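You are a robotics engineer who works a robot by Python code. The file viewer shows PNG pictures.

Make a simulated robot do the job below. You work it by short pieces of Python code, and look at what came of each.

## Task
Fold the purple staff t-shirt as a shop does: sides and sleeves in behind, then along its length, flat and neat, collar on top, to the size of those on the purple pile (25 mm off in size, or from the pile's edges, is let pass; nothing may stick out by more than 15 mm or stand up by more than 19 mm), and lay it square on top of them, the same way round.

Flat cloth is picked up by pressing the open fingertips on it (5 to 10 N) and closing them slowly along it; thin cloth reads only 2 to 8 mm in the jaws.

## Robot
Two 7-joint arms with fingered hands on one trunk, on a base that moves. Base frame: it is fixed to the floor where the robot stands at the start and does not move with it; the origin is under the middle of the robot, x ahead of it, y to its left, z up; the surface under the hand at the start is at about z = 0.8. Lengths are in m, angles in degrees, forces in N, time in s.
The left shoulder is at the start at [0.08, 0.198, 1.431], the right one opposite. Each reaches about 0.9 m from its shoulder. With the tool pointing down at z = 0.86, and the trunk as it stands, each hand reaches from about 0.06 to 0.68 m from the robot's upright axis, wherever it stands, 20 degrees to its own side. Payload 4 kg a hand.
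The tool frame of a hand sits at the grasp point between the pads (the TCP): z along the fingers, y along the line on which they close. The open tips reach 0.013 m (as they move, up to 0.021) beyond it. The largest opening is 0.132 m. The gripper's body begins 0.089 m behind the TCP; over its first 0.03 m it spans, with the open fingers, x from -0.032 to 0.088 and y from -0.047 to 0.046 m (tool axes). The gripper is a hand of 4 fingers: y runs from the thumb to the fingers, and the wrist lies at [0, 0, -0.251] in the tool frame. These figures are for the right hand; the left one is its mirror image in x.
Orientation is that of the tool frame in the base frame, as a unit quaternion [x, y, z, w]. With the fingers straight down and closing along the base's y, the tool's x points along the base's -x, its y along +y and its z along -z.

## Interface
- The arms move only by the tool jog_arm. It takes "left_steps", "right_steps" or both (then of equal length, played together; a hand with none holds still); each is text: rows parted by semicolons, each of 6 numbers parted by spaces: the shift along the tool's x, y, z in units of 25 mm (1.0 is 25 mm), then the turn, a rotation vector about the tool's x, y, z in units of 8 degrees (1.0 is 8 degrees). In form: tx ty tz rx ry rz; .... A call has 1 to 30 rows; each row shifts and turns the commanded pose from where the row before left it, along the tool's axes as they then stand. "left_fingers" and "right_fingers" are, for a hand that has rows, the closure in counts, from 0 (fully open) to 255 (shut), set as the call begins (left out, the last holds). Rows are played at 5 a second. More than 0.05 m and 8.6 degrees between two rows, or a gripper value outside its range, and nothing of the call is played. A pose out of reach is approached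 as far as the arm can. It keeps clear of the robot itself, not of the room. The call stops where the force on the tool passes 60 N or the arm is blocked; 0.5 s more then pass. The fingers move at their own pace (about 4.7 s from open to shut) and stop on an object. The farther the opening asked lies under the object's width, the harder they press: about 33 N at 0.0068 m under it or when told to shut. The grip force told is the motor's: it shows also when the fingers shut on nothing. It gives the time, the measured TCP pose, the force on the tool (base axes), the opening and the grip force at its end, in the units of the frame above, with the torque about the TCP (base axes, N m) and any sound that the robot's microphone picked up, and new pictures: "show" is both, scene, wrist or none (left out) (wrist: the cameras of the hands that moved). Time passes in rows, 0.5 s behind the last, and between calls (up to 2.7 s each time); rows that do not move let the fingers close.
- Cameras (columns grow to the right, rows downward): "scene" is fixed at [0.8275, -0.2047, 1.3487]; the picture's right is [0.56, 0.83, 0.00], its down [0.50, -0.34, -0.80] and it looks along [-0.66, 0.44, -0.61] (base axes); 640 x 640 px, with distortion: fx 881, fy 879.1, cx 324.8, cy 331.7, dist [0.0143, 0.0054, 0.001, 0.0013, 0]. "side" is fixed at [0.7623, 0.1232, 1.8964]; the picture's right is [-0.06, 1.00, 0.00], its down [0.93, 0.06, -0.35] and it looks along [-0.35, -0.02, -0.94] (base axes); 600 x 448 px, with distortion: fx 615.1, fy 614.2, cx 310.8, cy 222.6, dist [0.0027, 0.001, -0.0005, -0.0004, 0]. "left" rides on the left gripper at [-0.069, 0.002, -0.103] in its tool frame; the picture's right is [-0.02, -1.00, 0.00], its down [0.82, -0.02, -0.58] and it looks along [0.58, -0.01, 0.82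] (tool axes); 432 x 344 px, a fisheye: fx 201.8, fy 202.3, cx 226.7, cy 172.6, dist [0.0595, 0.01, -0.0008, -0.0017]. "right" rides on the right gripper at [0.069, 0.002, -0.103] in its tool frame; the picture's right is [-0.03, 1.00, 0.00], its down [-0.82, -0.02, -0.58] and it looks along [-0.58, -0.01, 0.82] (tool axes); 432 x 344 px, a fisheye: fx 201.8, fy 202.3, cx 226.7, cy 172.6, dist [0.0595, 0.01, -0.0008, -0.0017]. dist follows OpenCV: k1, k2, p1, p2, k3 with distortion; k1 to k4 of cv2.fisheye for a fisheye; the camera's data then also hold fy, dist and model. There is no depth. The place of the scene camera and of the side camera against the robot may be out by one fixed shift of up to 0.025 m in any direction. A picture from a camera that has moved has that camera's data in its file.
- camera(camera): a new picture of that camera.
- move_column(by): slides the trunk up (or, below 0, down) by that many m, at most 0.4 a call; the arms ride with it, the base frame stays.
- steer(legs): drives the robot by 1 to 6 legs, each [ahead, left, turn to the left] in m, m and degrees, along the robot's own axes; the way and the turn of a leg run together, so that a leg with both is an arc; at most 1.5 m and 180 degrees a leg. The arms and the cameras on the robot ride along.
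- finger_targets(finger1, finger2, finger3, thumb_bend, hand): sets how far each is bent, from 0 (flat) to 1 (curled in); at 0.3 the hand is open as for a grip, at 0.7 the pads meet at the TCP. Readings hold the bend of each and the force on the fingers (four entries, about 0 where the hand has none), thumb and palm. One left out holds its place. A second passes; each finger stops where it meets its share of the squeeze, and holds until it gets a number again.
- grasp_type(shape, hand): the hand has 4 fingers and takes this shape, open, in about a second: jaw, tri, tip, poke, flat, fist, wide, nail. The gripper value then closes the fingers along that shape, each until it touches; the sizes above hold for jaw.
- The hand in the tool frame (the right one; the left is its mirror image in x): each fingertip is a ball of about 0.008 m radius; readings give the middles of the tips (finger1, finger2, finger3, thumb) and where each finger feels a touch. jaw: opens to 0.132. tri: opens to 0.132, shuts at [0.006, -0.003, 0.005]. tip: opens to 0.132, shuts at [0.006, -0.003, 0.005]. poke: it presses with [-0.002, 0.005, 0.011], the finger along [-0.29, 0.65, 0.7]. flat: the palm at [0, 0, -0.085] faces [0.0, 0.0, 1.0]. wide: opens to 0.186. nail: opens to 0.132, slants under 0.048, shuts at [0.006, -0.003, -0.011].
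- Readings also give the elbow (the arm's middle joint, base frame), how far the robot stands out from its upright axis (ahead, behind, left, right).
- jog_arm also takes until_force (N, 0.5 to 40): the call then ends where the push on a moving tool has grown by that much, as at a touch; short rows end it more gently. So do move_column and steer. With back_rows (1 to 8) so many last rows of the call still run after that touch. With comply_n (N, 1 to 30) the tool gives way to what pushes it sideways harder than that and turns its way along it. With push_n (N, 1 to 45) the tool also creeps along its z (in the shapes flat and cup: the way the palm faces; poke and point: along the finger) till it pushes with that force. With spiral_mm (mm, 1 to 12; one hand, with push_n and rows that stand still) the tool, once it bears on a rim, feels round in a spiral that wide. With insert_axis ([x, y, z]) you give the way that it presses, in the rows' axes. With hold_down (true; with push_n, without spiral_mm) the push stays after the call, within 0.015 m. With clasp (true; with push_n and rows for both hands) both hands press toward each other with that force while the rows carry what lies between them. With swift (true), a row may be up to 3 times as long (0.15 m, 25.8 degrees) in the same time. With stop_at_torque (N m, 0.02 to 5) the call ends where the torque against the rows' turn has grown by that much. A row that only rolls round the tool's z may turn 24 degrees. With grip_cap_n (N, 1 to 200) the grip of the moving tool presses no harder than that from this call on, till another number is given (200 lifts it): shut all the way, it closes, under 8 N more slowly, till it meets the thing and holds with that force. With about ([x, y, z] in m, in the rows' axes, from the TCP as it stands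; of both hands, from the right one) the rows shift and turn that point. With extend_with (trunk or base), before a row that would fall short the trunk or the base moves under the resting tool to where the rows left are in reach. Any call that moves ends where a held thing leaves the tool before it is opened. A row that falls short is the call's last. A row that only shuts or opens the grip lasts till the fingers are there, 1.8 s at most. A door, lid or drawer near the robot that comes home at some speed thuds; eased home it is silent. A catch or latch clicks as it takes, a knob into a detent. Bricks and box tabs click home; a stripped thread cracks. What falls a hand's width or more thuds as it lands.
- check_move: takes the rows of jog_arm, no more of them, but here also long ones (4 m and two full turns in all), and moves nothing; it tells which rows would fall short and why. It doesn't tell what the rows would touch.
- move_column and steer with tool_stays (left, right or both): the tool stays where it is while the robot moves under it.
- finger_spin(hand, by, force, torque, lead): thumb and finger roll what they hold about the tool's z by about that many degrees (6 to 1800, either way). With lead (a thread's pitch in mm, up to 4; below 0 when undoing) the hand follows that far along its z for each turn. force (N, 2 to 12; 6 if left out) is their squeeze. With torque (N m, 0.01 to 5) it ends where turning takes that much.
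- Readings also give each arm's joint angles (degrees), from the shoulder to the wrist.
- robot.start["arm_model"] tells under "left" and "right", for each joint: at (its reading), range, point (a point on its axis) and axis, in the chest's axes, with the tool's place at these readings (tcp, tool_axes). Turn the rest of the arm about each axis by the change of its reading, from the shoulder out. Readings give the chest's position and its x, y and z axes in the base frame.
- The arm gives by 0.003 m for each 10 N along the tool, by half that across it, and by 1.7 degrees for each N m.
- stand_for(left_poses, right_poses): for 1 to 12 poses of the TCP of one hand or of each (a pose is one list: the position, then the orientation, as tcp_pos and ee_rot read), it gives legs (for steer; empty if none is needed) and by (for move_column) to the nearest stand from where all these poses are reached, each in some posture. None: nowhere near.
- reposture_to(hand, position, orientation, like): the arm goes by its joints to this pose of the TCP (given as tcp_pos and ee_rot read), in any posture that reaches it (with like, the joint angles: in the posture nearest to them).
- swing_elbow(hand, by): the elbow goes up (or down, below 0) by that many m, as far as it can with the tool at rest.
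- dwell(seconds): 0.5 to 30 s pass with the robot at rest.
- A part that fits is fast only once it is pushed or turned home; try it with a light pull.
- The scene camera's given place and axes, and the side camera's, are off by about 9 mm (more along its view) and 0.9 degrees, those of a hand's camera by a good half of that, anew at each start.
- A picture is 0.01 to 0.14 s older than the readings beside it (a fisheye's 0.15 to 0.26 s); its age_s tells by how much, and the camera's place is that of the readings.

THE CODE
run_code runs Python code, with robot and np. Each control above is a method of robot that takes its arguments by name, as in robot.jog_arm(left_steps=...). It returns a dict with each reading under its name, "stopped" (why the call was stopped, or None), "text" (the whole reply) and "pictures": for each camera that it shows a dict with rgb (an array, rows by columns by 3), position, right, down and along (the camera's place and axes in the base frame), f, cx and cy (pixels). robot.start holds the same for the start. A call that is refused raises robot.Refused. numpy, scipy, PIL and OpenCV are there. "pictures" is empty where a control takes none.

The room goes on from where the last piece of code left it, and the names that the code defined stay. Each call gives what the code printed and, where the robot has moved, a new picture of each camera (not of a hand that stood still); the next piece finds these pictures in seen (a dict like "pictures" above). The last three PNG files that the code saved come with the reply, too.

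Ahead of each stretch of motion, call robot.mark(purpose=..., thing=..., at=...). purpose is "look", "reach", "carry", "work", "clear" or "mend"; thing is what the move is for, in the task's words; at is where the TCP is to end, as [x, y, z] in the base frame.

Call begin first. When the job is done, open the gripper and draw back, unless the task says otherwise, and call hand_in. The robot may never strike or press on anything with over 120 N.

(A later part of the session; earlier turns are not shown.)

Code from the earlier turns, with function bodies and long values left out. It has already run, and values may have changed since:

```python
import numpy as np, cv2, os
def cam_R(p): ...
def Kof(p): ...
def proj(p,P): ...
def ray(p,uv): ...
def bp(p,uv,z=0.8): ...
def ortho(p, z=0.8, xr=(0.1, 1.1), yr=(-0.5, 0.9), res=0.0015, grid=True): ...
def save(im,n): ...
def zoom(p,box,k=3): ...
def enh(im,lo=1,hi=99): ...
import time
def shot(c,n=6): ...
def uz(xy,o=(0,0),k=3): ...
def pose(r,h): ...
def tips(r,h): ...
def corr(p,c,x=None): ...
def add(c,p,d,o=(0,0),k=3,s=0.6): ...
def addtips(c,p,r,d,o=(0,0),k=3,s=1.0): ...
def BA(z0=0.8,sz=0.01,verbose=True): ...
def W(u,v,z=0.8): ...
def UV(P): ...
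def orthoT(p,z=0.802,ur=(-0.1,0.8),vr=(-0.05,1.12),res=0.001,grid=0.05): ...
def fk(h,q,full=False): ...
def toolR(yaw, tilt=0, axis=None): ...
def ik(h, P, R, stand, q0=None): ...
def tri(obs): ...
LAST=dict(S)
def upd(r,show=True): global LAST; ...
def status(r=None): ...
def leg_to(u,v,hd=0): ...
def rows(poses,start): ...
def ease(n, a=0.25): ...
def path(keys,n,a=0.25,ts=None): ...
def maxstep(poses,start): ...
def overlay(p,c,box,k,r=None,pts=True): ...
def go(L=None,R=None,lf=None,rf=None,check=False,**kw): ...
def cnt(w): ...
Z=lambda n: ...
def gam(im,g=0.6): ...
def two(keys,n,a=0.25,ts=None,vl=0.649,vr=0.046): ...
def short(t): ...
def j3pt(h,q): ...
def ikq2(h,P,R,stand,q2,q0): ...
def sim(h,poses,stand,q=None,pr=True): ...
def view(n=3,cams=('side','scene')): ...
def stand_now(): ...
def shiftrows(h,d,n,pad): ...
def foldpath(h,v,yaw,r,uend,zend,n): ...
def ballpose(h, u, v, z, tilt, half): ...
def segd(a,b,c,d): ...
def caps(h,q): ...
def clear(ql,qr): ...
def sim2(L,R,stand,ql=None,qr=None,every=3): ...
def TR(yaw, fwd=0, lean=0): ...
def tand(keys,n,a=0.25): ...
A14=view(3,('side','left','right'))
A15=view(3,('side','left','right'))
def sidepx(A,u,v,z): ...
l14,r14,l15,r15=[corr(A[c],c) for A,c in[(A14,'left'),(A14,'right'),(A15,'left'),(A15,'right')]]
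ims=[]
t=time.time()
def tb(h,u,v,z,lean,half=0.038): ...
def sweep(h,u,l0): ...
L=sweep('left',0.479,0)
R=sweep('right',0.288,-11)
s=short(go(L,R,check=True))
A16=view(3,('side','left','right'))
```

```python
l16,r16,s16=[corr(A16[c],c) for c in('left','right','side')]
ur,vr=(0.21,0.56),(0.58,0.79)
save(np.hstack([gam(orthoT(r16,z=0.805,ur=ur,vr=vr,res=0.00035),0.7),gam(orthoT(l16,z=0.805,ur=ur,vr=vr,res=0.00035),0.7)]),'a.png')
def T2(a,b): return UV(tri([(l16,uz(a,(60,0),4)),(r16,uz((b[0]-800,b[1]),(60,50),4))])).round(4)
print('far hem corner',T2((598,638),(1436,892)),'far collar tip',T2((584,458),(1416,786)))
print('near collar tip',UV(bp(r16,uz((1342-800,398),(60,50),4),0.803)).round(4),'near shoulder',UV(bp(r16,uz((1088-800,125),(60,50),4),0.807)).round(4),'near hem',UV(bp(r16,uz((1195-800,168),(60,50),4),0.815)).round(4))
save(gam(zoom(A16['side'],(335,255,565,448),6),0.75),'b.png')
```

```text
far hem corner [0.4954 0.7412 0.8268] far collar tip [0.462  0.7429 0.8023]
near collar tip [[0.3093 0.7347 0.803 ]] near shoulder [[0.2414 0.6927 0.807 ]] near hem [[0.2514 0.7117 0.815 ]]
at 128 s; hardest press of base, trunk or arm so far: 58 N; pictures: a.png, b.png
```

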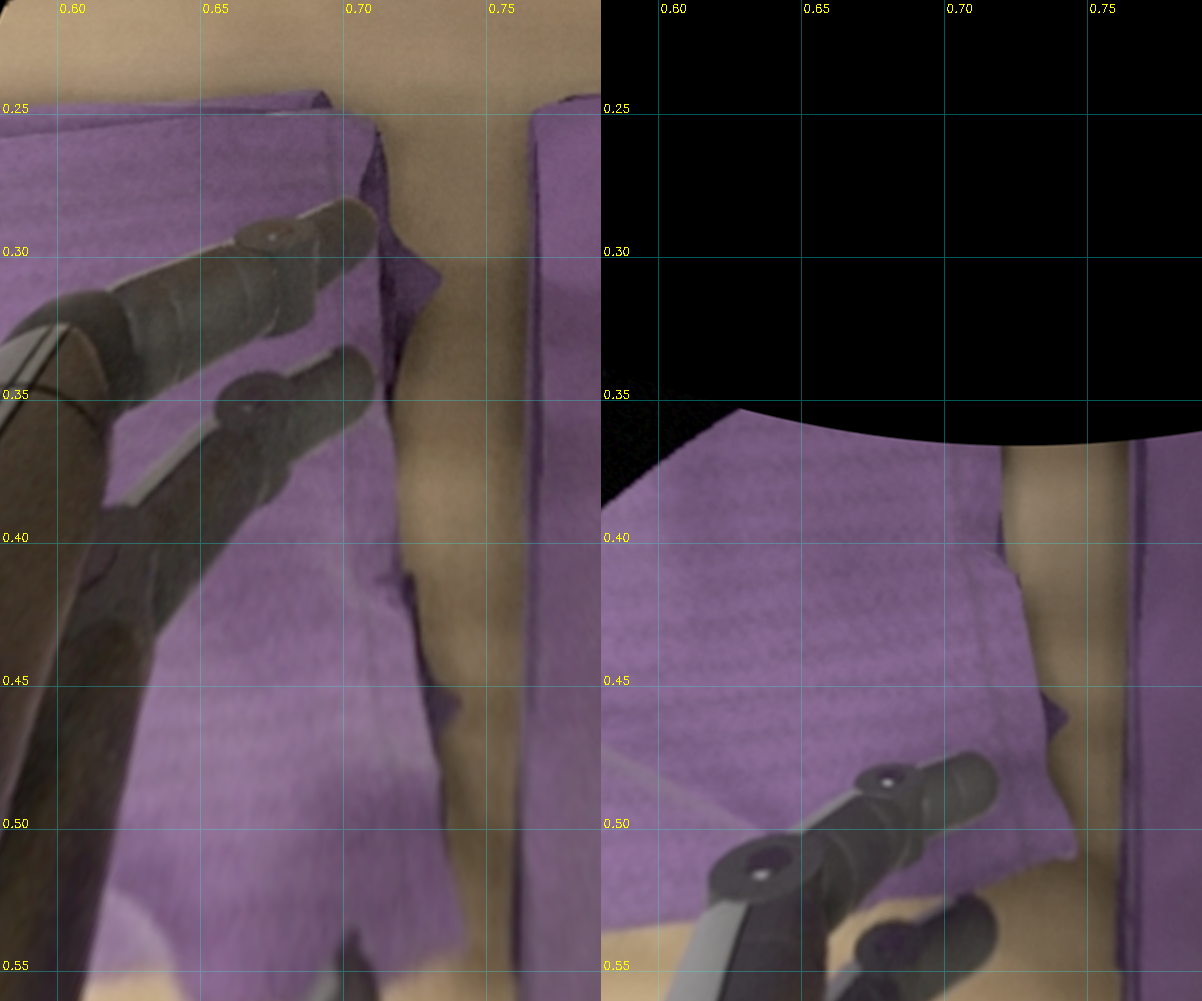

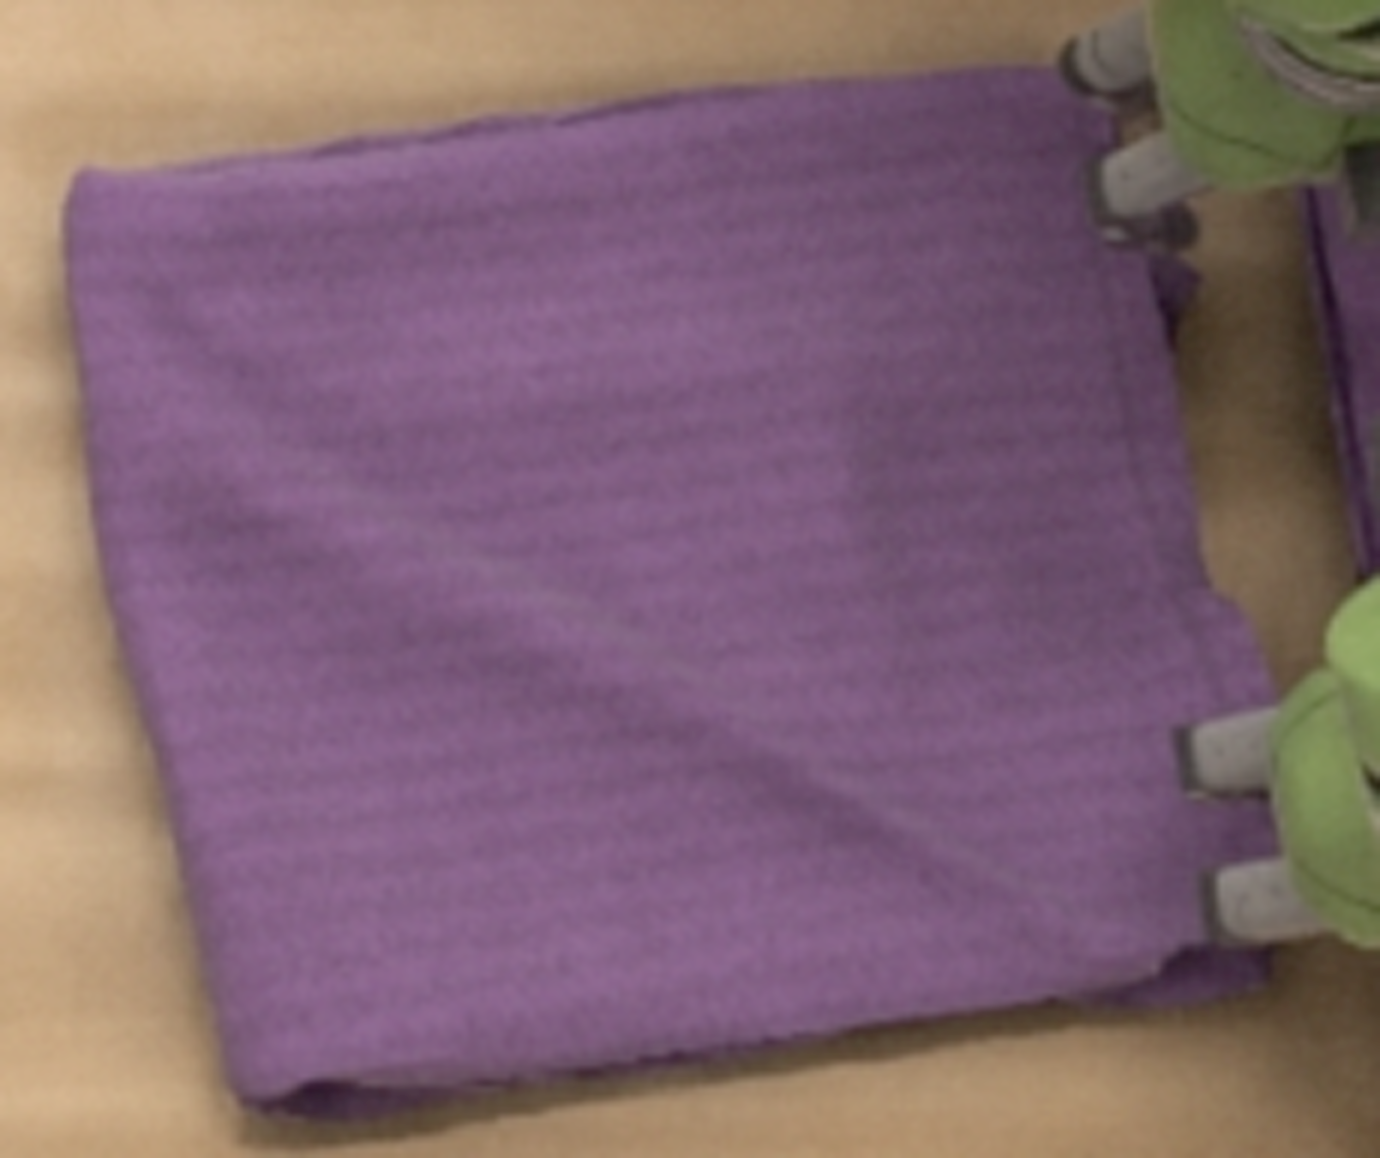

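```python
t=time.time()
YA=4.0
robot.mark(purpose='mend',thing='purple staff t-shirt',at=W(0.478,0.648,0.823).tolist())
L=path([pose(LAST,'left'),(W(0.478,0.70,0.872),TR(-180+YA,0,-2)),(W(0.478,0.655,0.855),TR(-180+YA)),(W(0.478,0.648,0.826),TR(-180+YA))],11,0.3)
R=path([pose(LAST,'right'),(W(0.287,0.69,0.872),TR(YA,0,-10)),(W(0.286,0.636,0.855),TR(YA)),(W(0.286,0.629,0.826),TR(YA))],11,0.3)
print(maxstep(L,pose(LAST,'left'))); sim2(L,R,stand_now(),every=2); s=short(go(L,R,check=True)); print(s); assert s.startswith('every')
r=go(L,R,lf=cnt(0.030),rf=cnt(0.030))
r=upd(robot.jog_arm(left_steps=Z(5),right_steps=Z(5),push_n=6))
r=upd(robot.jog_arm(left_steps=Z(8),right_steps=Z(8),push_n=6,left_fingers=255,right_fingers=255,show='wrist'))
print(time.time()-t)
B=r['pictures']; save(np.hstack([gam(zoom(B['left'],(160,60,280,230),6)),gam(zoom(B['right'],(160,60,280,230),6))]),'a.png')
```

```text
(np.float64(0.016183850568909686), np.float64(4.869779939882929))
   0 [-35, 21, 39, 35, 35, -130, -10] 0 [-20, -39, 51, 98, 147, 132, 66] 0 (0.013, 'fore', 'wrist') [-0.02 -0.23] [0.13 0.16]
   2 [-34, 19, 41, 37, 38, -127, -10] 0 [-17, -42, 53, 98, 143, 134, 59] 0 (0.031, 'fore', 'wrist') [-0.03 -0.23] [0.12 0.17]
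   4 [-34, 19, 40, 38, 41, -122, -10] 0 [-14, -45, 57, 97, 138, 136, 52] 0 (0.043, 'fore', 'wrist') [-0.04 -0.23] [0.13 0.17]
   6 [-36, 25, 34, 36, 39, -116, -11] 0 [-12, -47, 58, 96, 132, 135, 48] 0 (0.039, 'fore', 'wrist') [-0.04 -0.22] [0.14 0.16]
   8 [-37, 28, 30, 34, 36, -111, -13] 0 [-11, -46, 55, 95, 132, 131, 49] 0 (0.036, 'fore', 'wrist') [-0.04 -0.22] [0.14 0.15]
   10 [-37, 29, 26, 33, 34, -108, -14] 0 [-11, -44, 52, 94, 135, 128, 51] 0 (0.038, 'fore', 'wrist') [-0.04 -0.22] [0.14 0.15]
   worst 0.013
every row is in reach
t 131.1 stopped None
  left uvz [0.4785 0.6477 0.8274] F [1.2, 0.8, 2.8] w 0.0294 gf 0.1 ff [0.0, 0.0, 0.0, 0.1, 0.1, 0.0] q [-37, 27, 28, 35, 35, -109, -13]
  right uvz [0.286  0.6289 0.825 ] F [-0.3, 1.2, 1.7] w 0.0296 gf 0.1 ff [0.1, 0.0, 0.0, 0.1, 0.0, 0.0] q [-11, -44, 51, 96, 135, 128, 52]
  base [-0.036  0.781] -0.2 chest z 1.3301
t 132.5 stopped None
  left uvz [0.479  0.6478 0.825 ] F [0.7, 1.1, 4.3] w 0.0296 gf 0.0 ff [0.0, 0.1, 0.0, 0.0, 0.1, 0.1] q [-37, 28, 27, 35, 35, -109, -14]
  right uvz [0.286  0.6294 0.8232] F [-1.8, 1.3, 5.1] w 0.03 gf 0.0 ff [0.0, 0.0, 0.0, 0.0, 0.0, 0.1] q [-11, -44, 50, 96, 135, 127, 52]
  base [-0.036  0.781] -0.2 chest z 1.3302
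t 136.4 stopped None
  left uvz [0.4784 0.647  0.8237] F [1.4, 0.6, 5.3] w 0.0 gf 33.0 ff [0.0, 0.0, 0.0, 0.0, 0.0, 0.0] q [-37, 28, 27, 35, 35, -108, -14]
  right uvz [0.2864 0.6292 0.8235] F [1.4, -1.0, 5.5] w 0.0 gf 33.0 ff [0.0, 0.0, 0.1, 0.0, 0.1, 0.0] q [-11, -44, 50, 96, 135, 127, 52]
  base [-0.036  0.781] -0.2 chest z 1.3302
160.87567567825317
at 137 s; hardest press of base, trunk or arm so far: 58 N; pictures: scene, right, left, side, a.png
```

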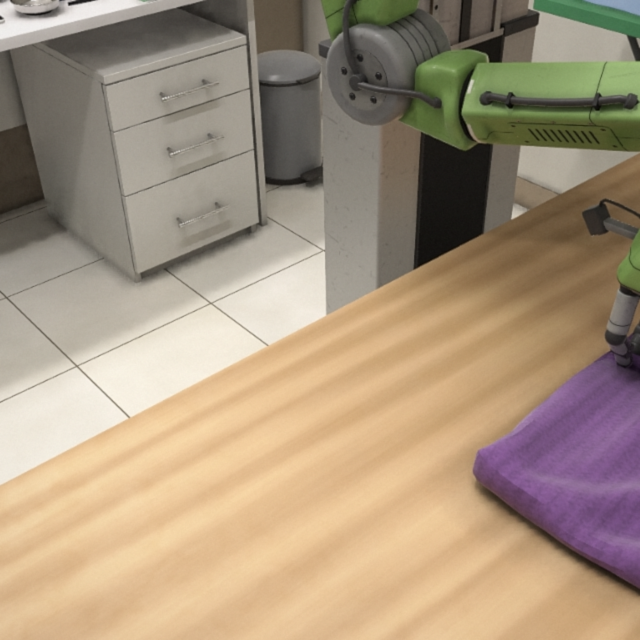

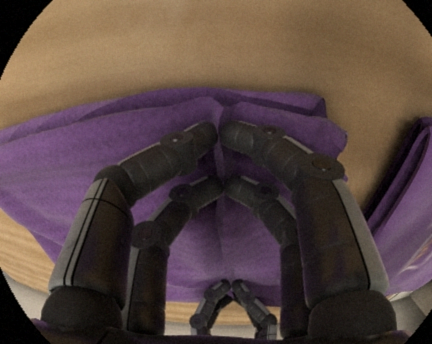

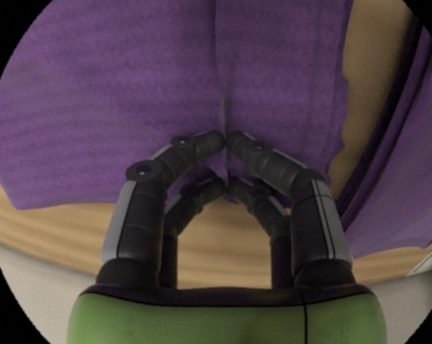

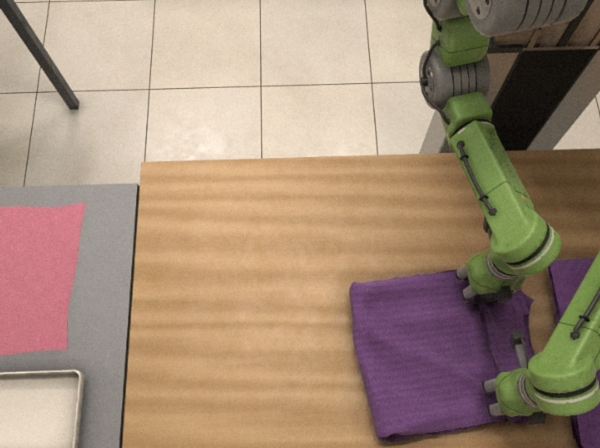

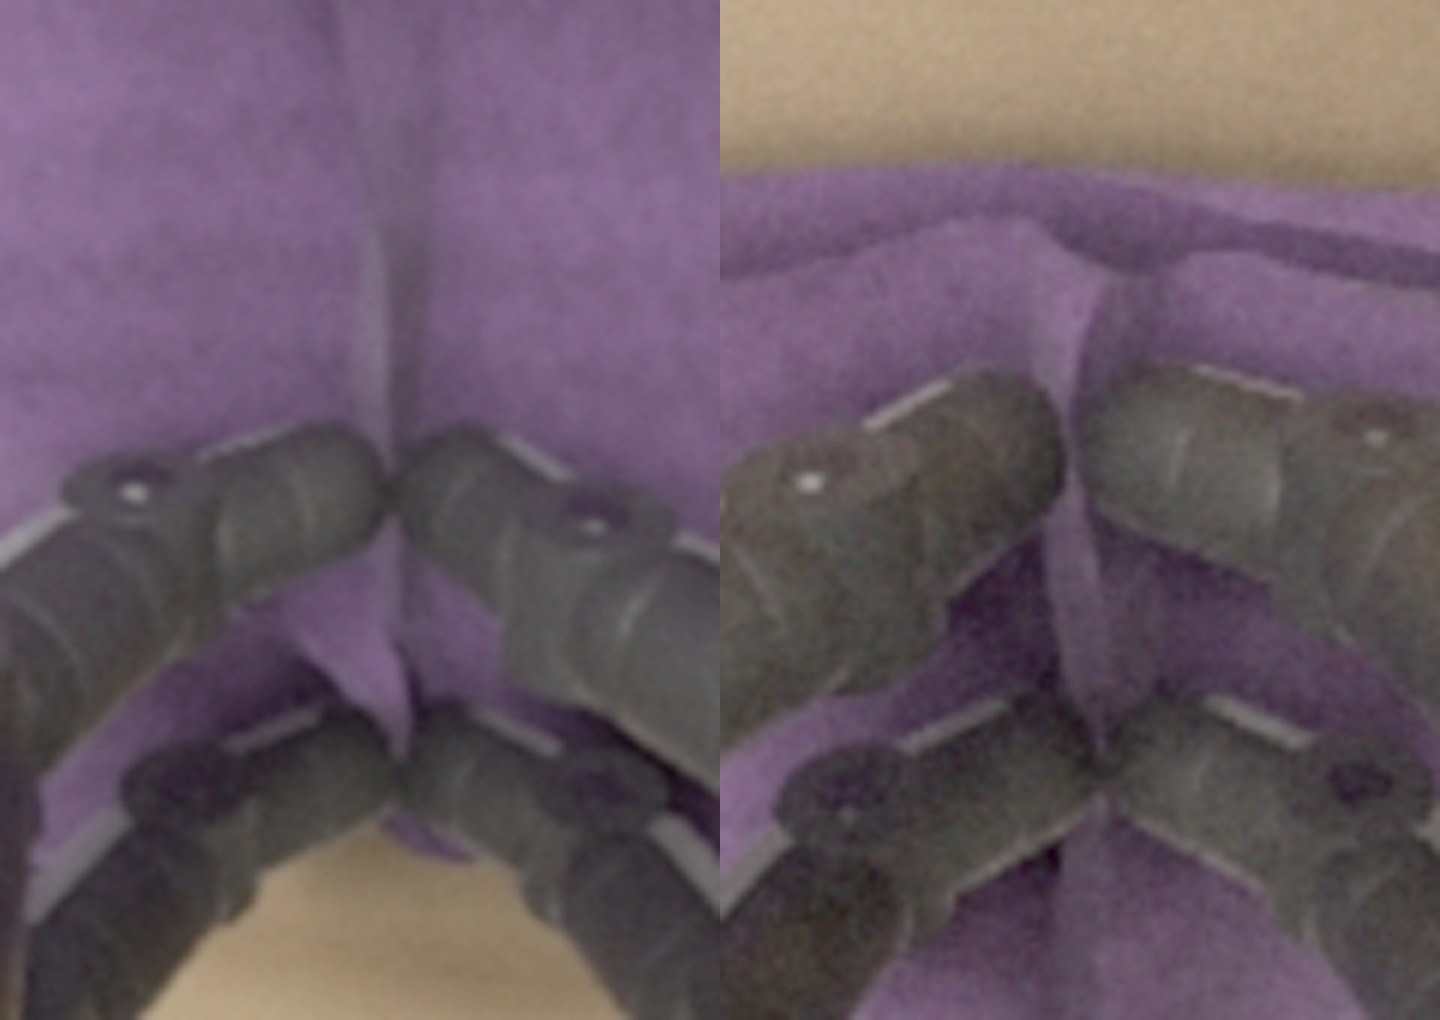

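```python
A17=view(3,('side','left','right'))
l17,r17,s17=[corr(A17[c],c) for c in('left','right','side')]
ur,vr=(0.21,0.56),(0.56,0.77)
save(np.hstack([gam(orthoT(r17,z=0.807,ur=ur,vr=vr,res=0.00035),0.7),gam(orthoT(l17,z=0.807,ur=ur,vr=vr,res=0.00035),0.7)]),'a.png')
save(gam(orthoT(s17,z=0.808,ur=(0.2,0.57),vr=(0.35,0.8),res=0.0004),0.7),'b.png')
```

```text
at 137 s; hardest press of base, trunk or arm so far: 58 N; pictures: a.png, b.png
```

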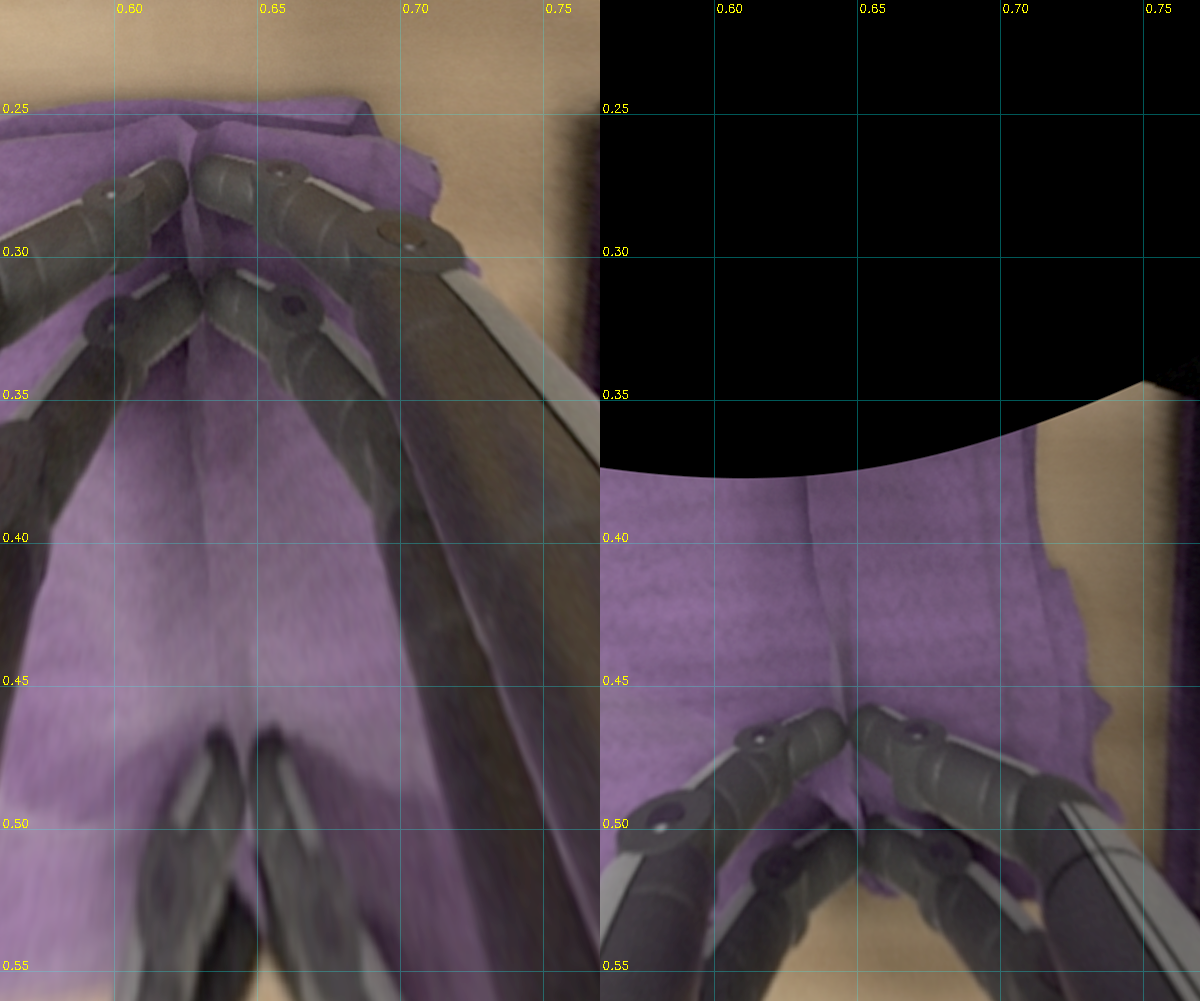

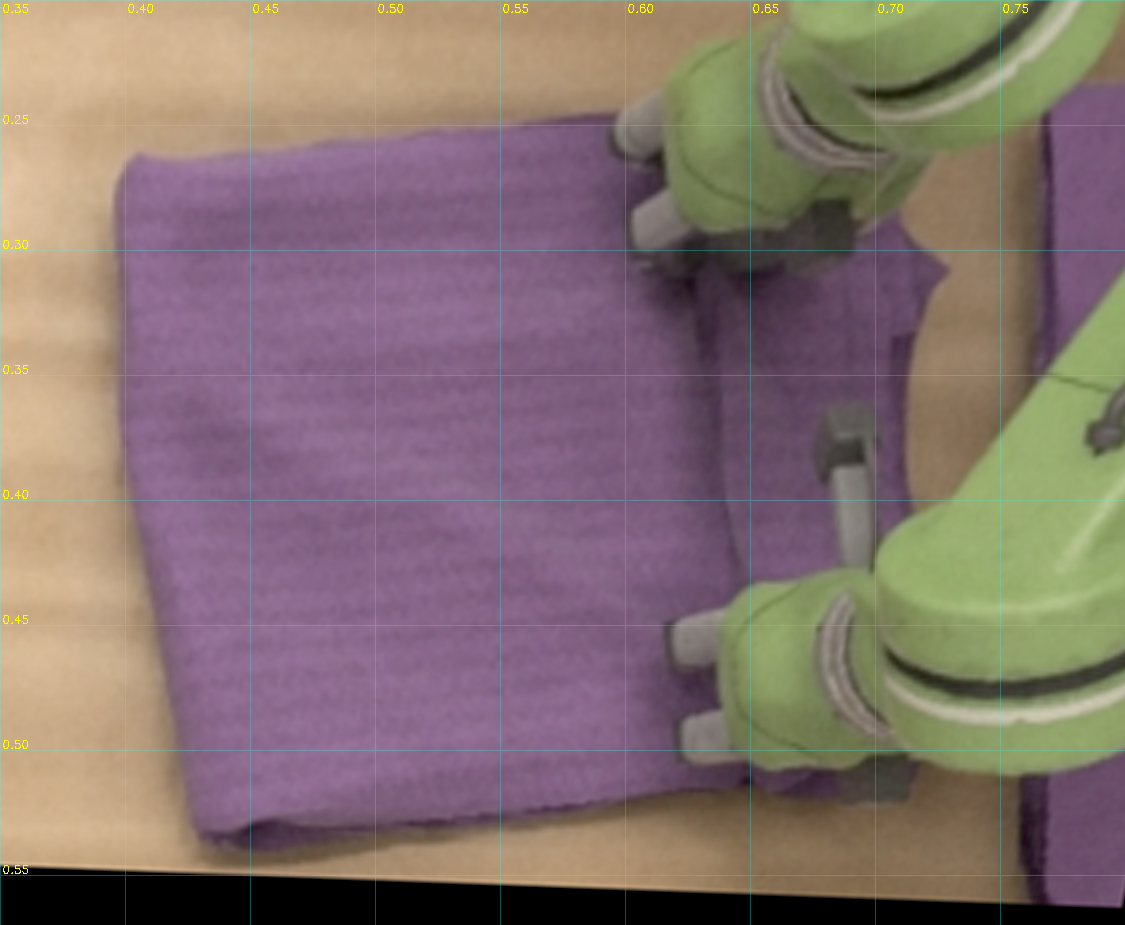

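```python
t=time.time()
robot.mark(purpose='mend',thing='purple staff t-shirt',at=W(0.479,0.635,0.858).tolist())
L=path([pose(LAST,'left'),(W(0.479,0.638,0.858),TR(-180+YA))],5,0.4); R=path([pose(LAST,'right'),(W(0.286,0.621,0.858),TR(YA))],5,0.4)
r=go(L,R); print(time.time()-t)
A18=view(3,('side','left','right','scene'))
save(np.hstack([gam(zoom(A18['left'],(130,30,380,260),3),0.7),gam(zoom(A18['right'],(130,50,380,280),3),0.7)]),'a.png')
save(gam(orthoT(corr(A18['side'],'side'),z=0.808,ur=(0.2,0.57),vr=(0.35,0.8),res=0.0004),0.7),'b.png')
```

```text
t 138.0 stopped None
  left uvz [0.4789 0.6385 0.8548] F [0.5, 1.1, 0.0] w 0.0 gf 32.8 ff [0.0, 0.0, 0.0, 0.1, 0.0, 0.0] q [-38, 28, 31, 34, 38, -114, -10]
  right uvz [0.2863 0.6209 0.8549] F [-0.3, 2.1, -0.5] w 0.0 gf 33.1 ff [0.0, 0.0, 0.1, 0.0, 0.1, 0.1] q [-10, -47, 57, 97, 130, 135, 45]
  base [-0.036  0.781] -0.2 chest z 1.3301
65.73765158653259
at 139 s; hardest press of base, trunk or arm so far: 58 N; pictures: scene, right, left, side, a.png, b.png
```

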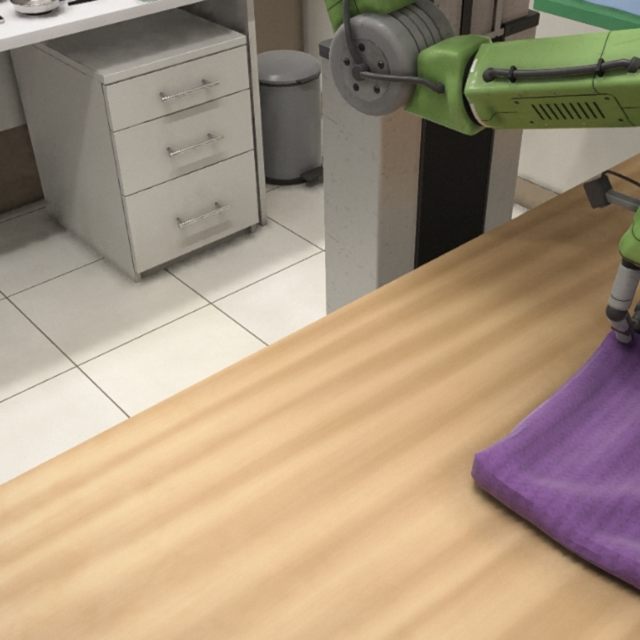

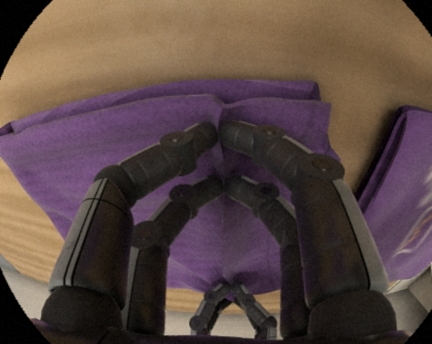

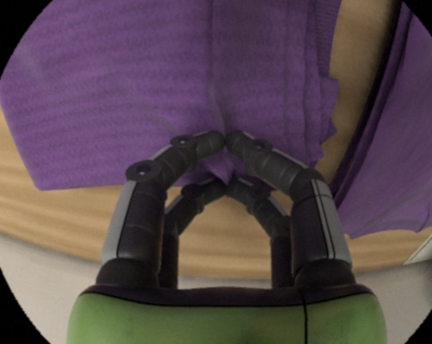

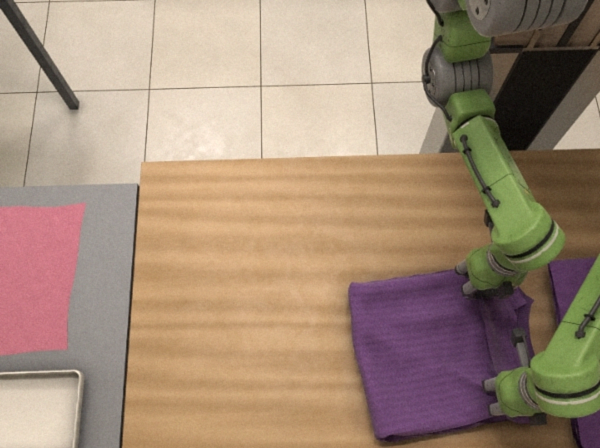

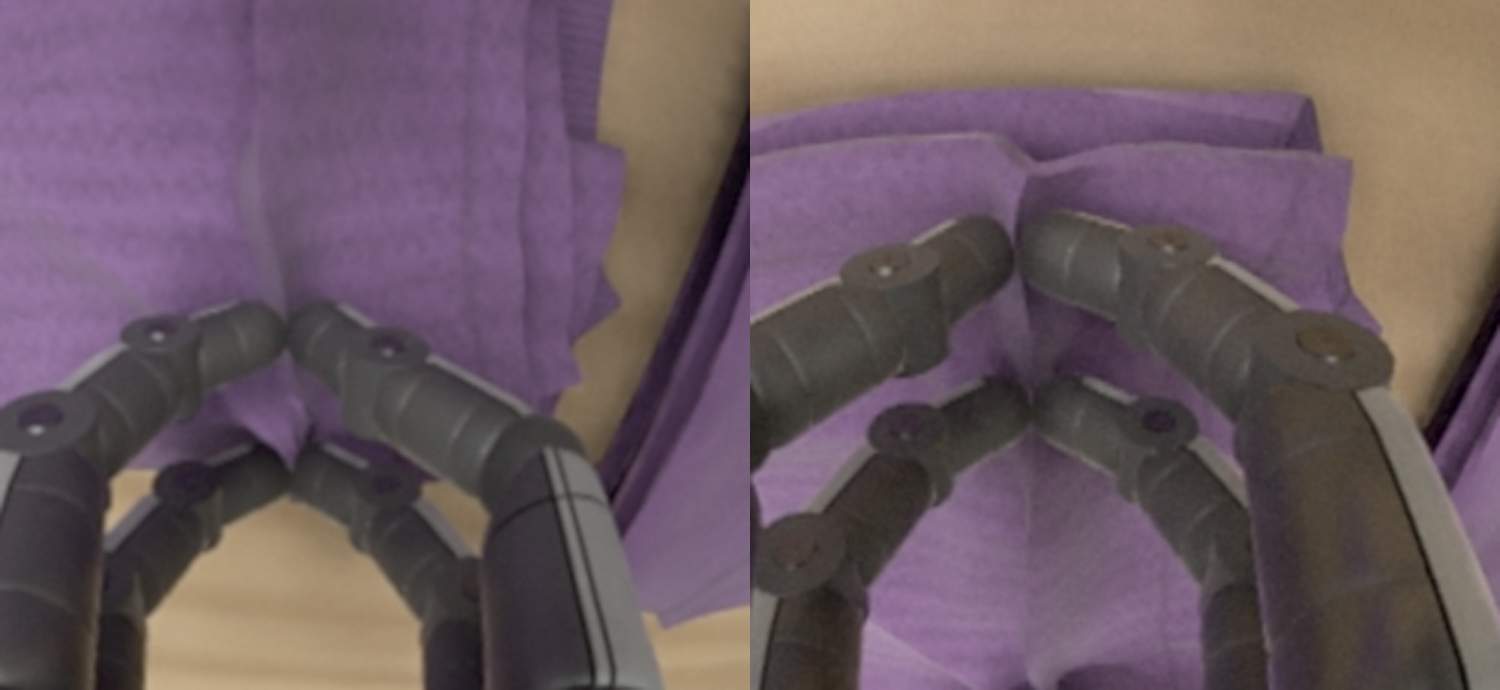

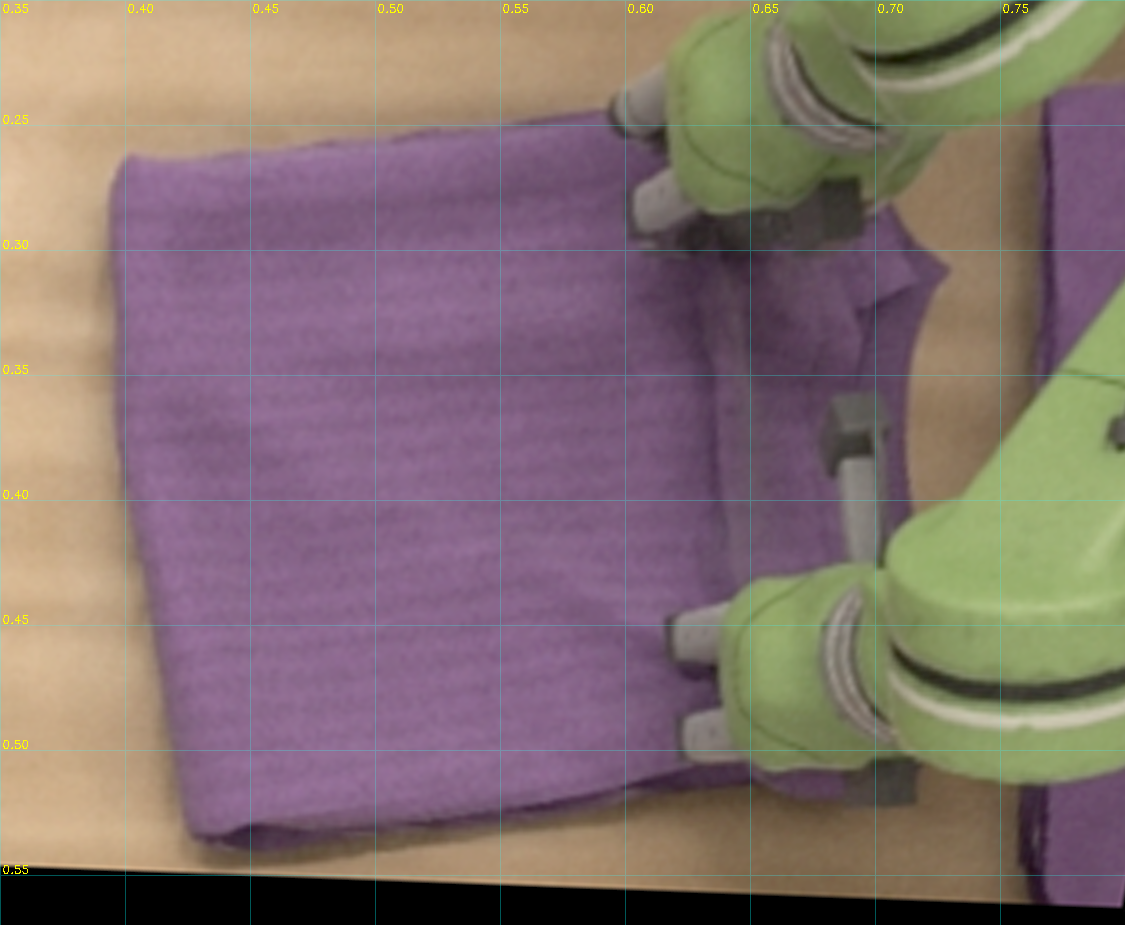

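```python
t=time.time()
robot.mark(purpose='mend',thing='purple staff t-shirt',at=W(0.482,0.616,0.833).tolist())
L=path([pose(LAST,'left'),(W(0.481,0.624,0.856),TR(-180+YA)),(W(0.483,0.614,0.834),TR(-180+YA))],6,0.35); R=path([pose(LAST,'right'),(W(0.286,0.609,0.855),TR(YA)),(W(0.286,0.600,0.833),TR(YA))],6,0.35)
sim2(L,R,stand_now(),every=9); s=short(go(L,R,check=True)); print(s); assert s.startswith('every')
r=go(L,R)
robot.mark(purpose='clear',thing='purple staff t-shirt',at=W(0.483,0.62,0.89).tolist())
L=path([pose(LAST,'left'),(W(0.483,0.614,0.838),TR(-180+YA)),(W(0.483,0.62,0.89),TR(-180+YA))],8,0.2,ts=np.array([0,0.45,1])); R=path([pose(LAST,'right'),(W(0.286,0.600,0.837),TR(YA)),(W(0.286,0.606,0.89),TR(YA))],8,0.2,ts=np.array([0,0.45,1]))
r=go(L,R,lf=cnt(0.05),rf=cnt(0.05)); print(time.time()-t)
A19=view(3,('side','left','right','scene'))
l19,r19,s19=[corr(A19[c],c) for c in('left','right','side')]
ur,vr=(0.21,0.56),(0.52,0.77)
save(np.hstack([gam(orthoT(r19,z=0.81,ur=ur,vr=vr,res=0.00035),0.7),gam(orthoT(l19,z=0.81,ur=ur,vr=vr,res=0.00035),0.7)]),'a.png')
save(gam(orthoT(s19,z=0.81,ur=(0.2,0.57),vr=(0.35,0.8),res=0.0004),0.7),'b.png')
```

```text
0 [-38, 31, 29, 32, 37, -112, -11] 0 [-8, -47, 57, 96, 130, 135, 44] 0 (0.039, 'fore', 'wrist') [-0.04 -0.22] [0.15 0.14]
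   5 [-39, 40, 19, 27, 32, -104, -14] 0 [-4, -45, 53, 95, 133, 129, 43] 0 (0.044, 'fore', 'wrist') [-0.04 -0.21] [0.16 0.13]
   worst 0.039
every row is in reach
t 141.1 stopped None
  left uvz [0.483  0.6134 0.8345] F [0.1, -0.4, 2.5] w 0.0 gf 33.1 ff [0.0, 0.0, 0.1, 0.0, 0.1, 0.1] q [-40, 37, 21, 28, 33, -105, -13]
  right uvz [0.2857 0.5995 0.834 ] F [0.9, 1.7, 3.1] w 0.0 gf 33.4 ff [0.0, 0.0, 0.0, 0.0, 0.0, 0.0] q [-5, -46, 53, 96, 133, 130, 44]
  base [-0.036  0.781] -0.2 chest z 1.3302
t 143.9 stopped None
  left uvz [0.4835 0.6204 0.8899] F [0.0, 0.2, -0.3] w 0.0506 gf 0.0 ff [0.1, 0.1, 0.0, 0.1, 0.0, 0.0] q [-39, 31, 34, 31, 39, -118, -7]
  right uvz [0.2854 0.6068 0.8892] F [-0.4, 0.3, -0.7] w 0.0497 gf 0.0 ff [0.1, 0.0, 0.0, 0.1, 0.0, 0.0] q [-7, -52, 64, 98, 124, 142, 36]
  base [-0.036  0.781] -0.2 chest z 1.3301
100.31381177902222
at 144 s; hardest press of base, trunk or arm so far: 58 N; pictures: scene, right, left, side, a.png, b.png
```

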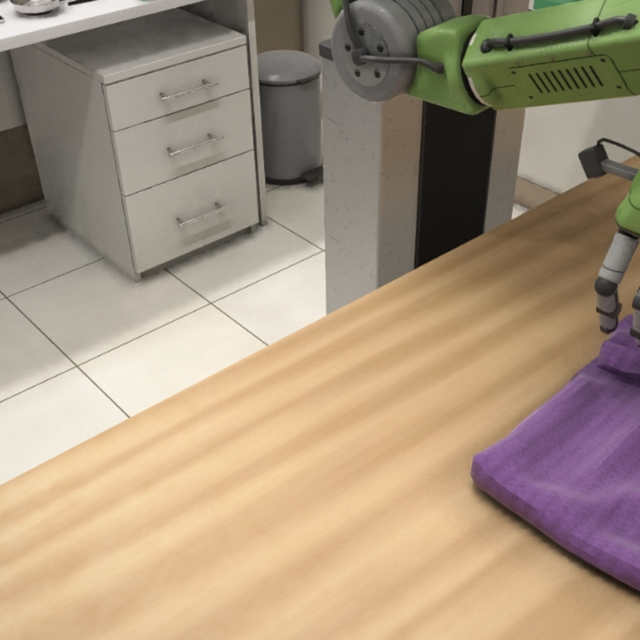

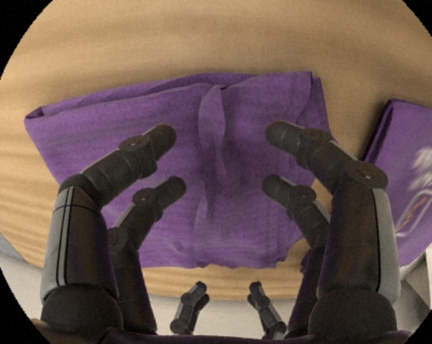

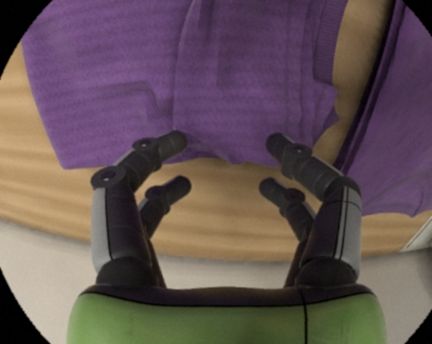

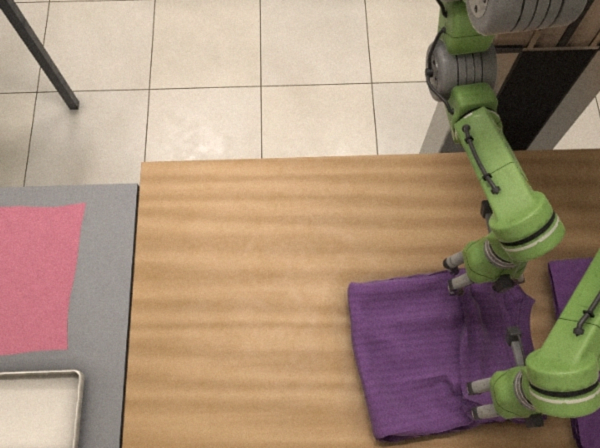

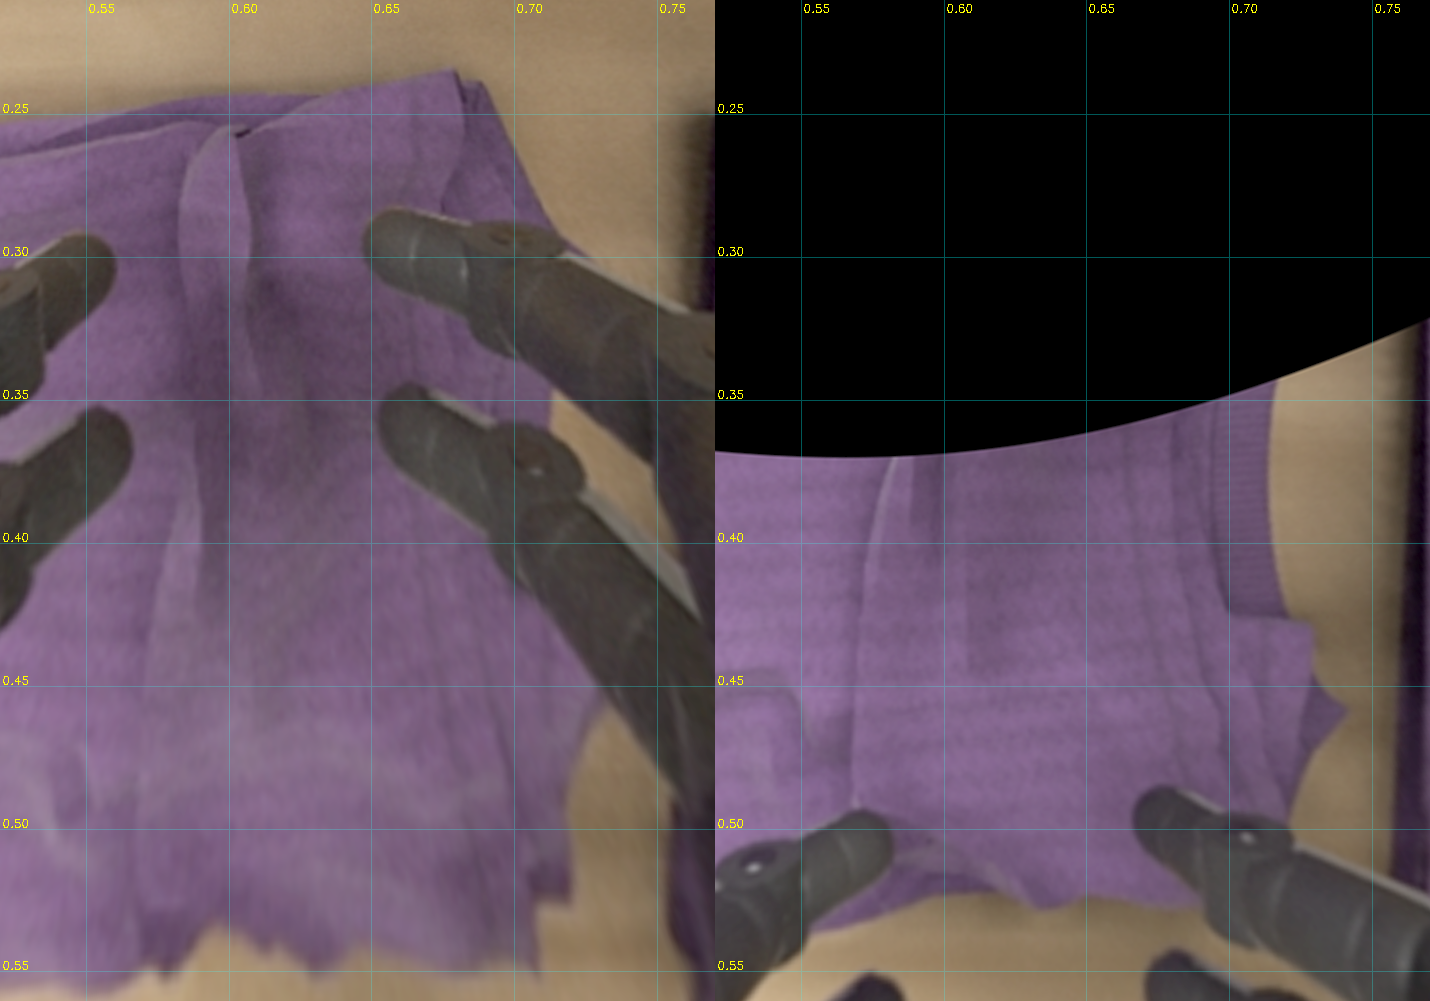

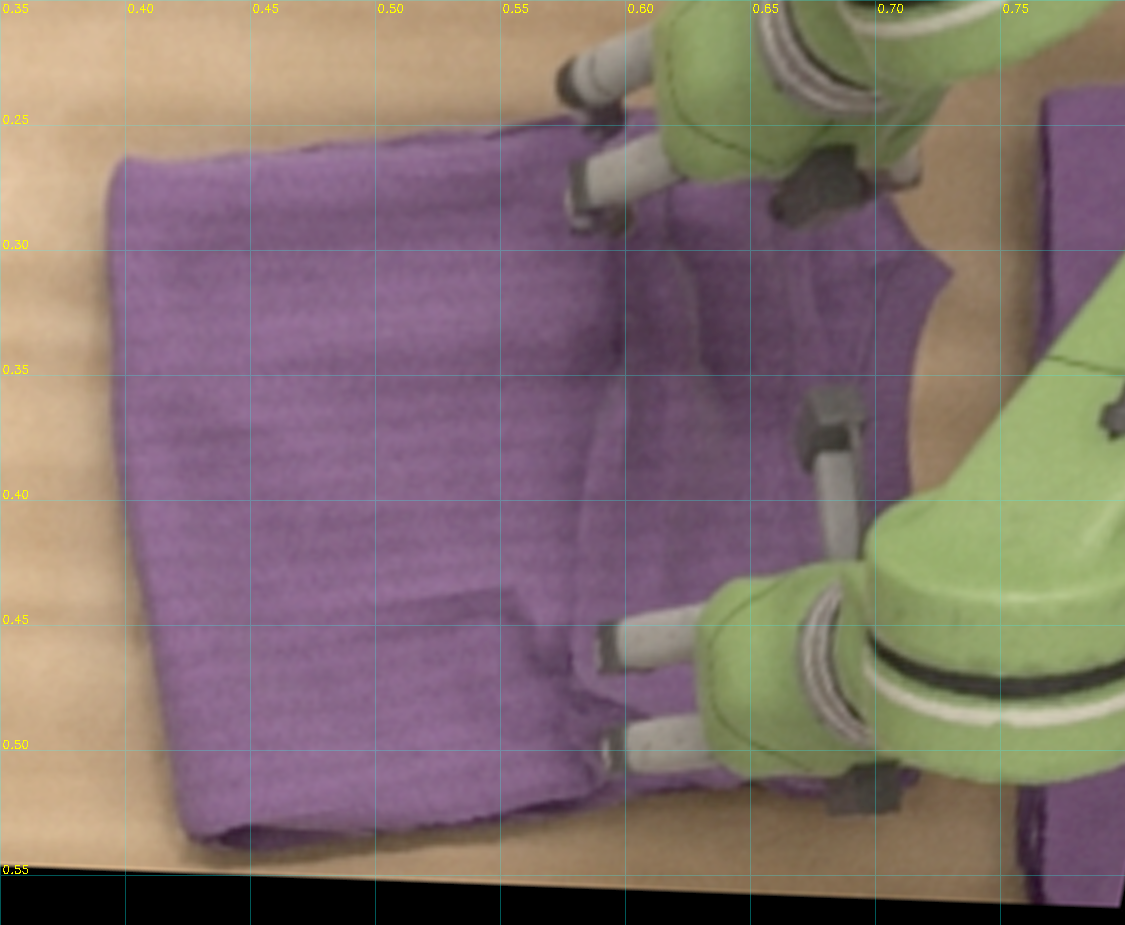

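```python
t=time.time()
def pk(h,H,ang,z,half=0.095):
    a=np.radians(ang); s=1 if h=='left' else -1
    return (W(H[0]+s*half*np.cos(a),H[1]+s*half*np.sin(a),z),TR((-180 if h=='left' else 0)+ang))
H0=np.array([0.389,0.558]); A0_=4.5
robot.mark(purpose='reach',thing='purple staff t-shirt',at=pk('left',H0,A0_,0.826)[0].tolist())
r=upd(robot.steer(legs=[leg_to(-0.04,0.69)]))
L=path([pose(LAST,'left'),pk('left',H0,A0_,0.86),pk('left',H0,A0_,0.829)],14,0.3); R=path([pose(LAST,'right'),pk('right',H0,A0_,0.86),pk('right',H0,A0_,0.829)],14,0.3)
ql,qr=sim2(L,R,stand_now(),every=7); s=short(go(L,R,check=True)); print(s)
def slide(fr):
    out=[]
    for f in fr:
        ang=A0_+(90-A0_)*f; H=H0+np.array([-0.045*f,-0.028*min(1,f*3.0)])
        out.append((H,ang))
    return out
sl=slide(ease(20,0.25))
sim2([pk('left',H,a,0.825) for H,a in sl],[pk('right',H,a,0.825) for H,a in sl],stand_now(),ql,qr,every=4)
corners=np.array([(0.513,0.719),(0.462,0.743),(0.309,0.733),(0.538,0.43)])-H0
print('max v',max((H+np.array([[np.cos(np.radians(a-A0_)),-np.sin(np.radians(a-A0_))],[np.sin(np.radians(a-A0_)),np.cos(np.radians(a-A0_))]])@c)[1] for H,a in sl for c in corners))
assert s.startswith('every')
r=go(L,R,lf=0,rf=0)
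r=upd(robot.jog_arm(left_steps=Z(5),right_steps=Z(5),push_n=6)); print(time.time()-t)
```

```text
t 145.7 stopped None
  left uvz [0.4798 0.5319 0.8896] F [-0.4, 1.3, 0.1] w 0.0506 gf 0.0 ff [0.0, 0.0, 0.0, 0.0, 0.0, 0.0] q [-39, 31, 34, 31, 39, -118, -7]
  right uvz [0.2828 0.5174 0.8889] F [0.3, 0.7, 0.7] w 0.0499 gf 0.1 ff [0.0, 0.1, 0.0, 0.0, 0.0, 0.1] q [-7, -51, 64, 98, 124, 142, 36]
  base [-0.044  0.693] 0.0 chest z 1.3301
   0 [-39, 35, 30, 29, 38, -115, -8] 0 [-6, -49, 64, 95, 124, 142, 35] 0 (0.038, 'fore', 'wrist') [-0.05 -0.21] [0.15 0.14]
   7 [-36, 30, 30, 32, 37, -113, -12] 0 [-12, -43, 57, 93, 128, 138, 45] 0 (0.029, 'fore', 'wrist') [-0.03 -0.22] [0.15 0.15]
   13 [-36, 33, 25, 31, 34, -107, -16] 0 [-12, -40, 51, 93, 133, 130, 50] 0 (0.03, 'fore', 'wrist') [-0.03 -0.22] [0.15 0.14]
   worst 0.029
every row is in reach
   0 [-36, 32, 24, 31, 34, -106, -15] 0 [-11, -40, 50, 92, 133, 129, 49] 0 (0.034, 'fore', 'wrist') [-0.03 -0.22] [0.15 0.14]
   4 [-36, 25, 31, 33, 35, -109, 2] 0 [-3, -43, 54, 91, 135, 127, 26] 0 (0.049, 'cam', 'wrist') [-0.04 -0.2 ] [0.14 0.16]
   8 [-36, 13, 42, 38, 37, -113, 25] 0 [6, -44, 58, 87, 136, 126, -3] 0 (0.049, 'cam', 'wrist') [-0.04 -0.19] [0.11 0.17]
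   12 [-37, -1, 52, 43, 39, -116, 49] 0 [10, -42, 61, 81, 136, 125, -27] 0 (0.049, 'cam', 'wrist') [-0.03 -0.18] [0.08 0.2 ]
   16 [-39, -13, 61, 47, 40, -118, 72] 0 [11, -38, 64, 74, 137, 123, -47] 0 (0.049, 'cam', 'wrist') [-0.02 -0.18] [0.05 0.22]
   19 [-41, -16, 64, 49, 40, -118, 80] 0 [11, -37, 64, 72, 137, 123, -54] 0 (0.049, 'cam', 'wrist') [-0.02 -0.18] [0.04 0.23]
   worst 0.034
max v 0.7436860065181053
t 148.9 stopped None
  left uvz [0.484  0.5664 0.829 ] F [0.8, 1.0, 2.2] w 0.1317 gf 0.1 ff [0.0, 0.1, 0.0, 0.1, 0.0, 0.1] q [-36, 29, 28, 32, 35, -108, -15]
  right uvz [0.2947 0.5519 0.8299] F [0.3, 1.9, 2.5] w 0.1314 gf 0.1 ff [0.0, 0.1, 0.1, 0.0, 0.0, 0.0] q [-13, -41, 50, 95, 132, 131, 51]
  base [-0.044  0.694] 0.0 chest z 1.3301
t 150.5 stopped None
  left uvz [0.4839 0.5667 0.8255] F [0.1, -0.5, 3.3] w 0.132 gf 0.0 ff [0.0, 0.0, 0.0, 0.1, 0.1, 0.0] q [-36, 29, 28, 32, 35, -108, -15]
  right uvz [0.2947 0.5518 0.827 ] F [1.0, 1.9, 5.7] w 0.1314 gf 0.0 ff [0.0, 0.1, 0.1, 0.0, 0.0, 0.0] q [-13, -40, 49, 95, 133, 130, 52]
  base [-0.044  0.694] 0.0 chest z 1.3301
37.29264569282532
at 151 s; hardest press of base, trunk or arm so far: 58 N; pictures: scene, right, left, side
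```

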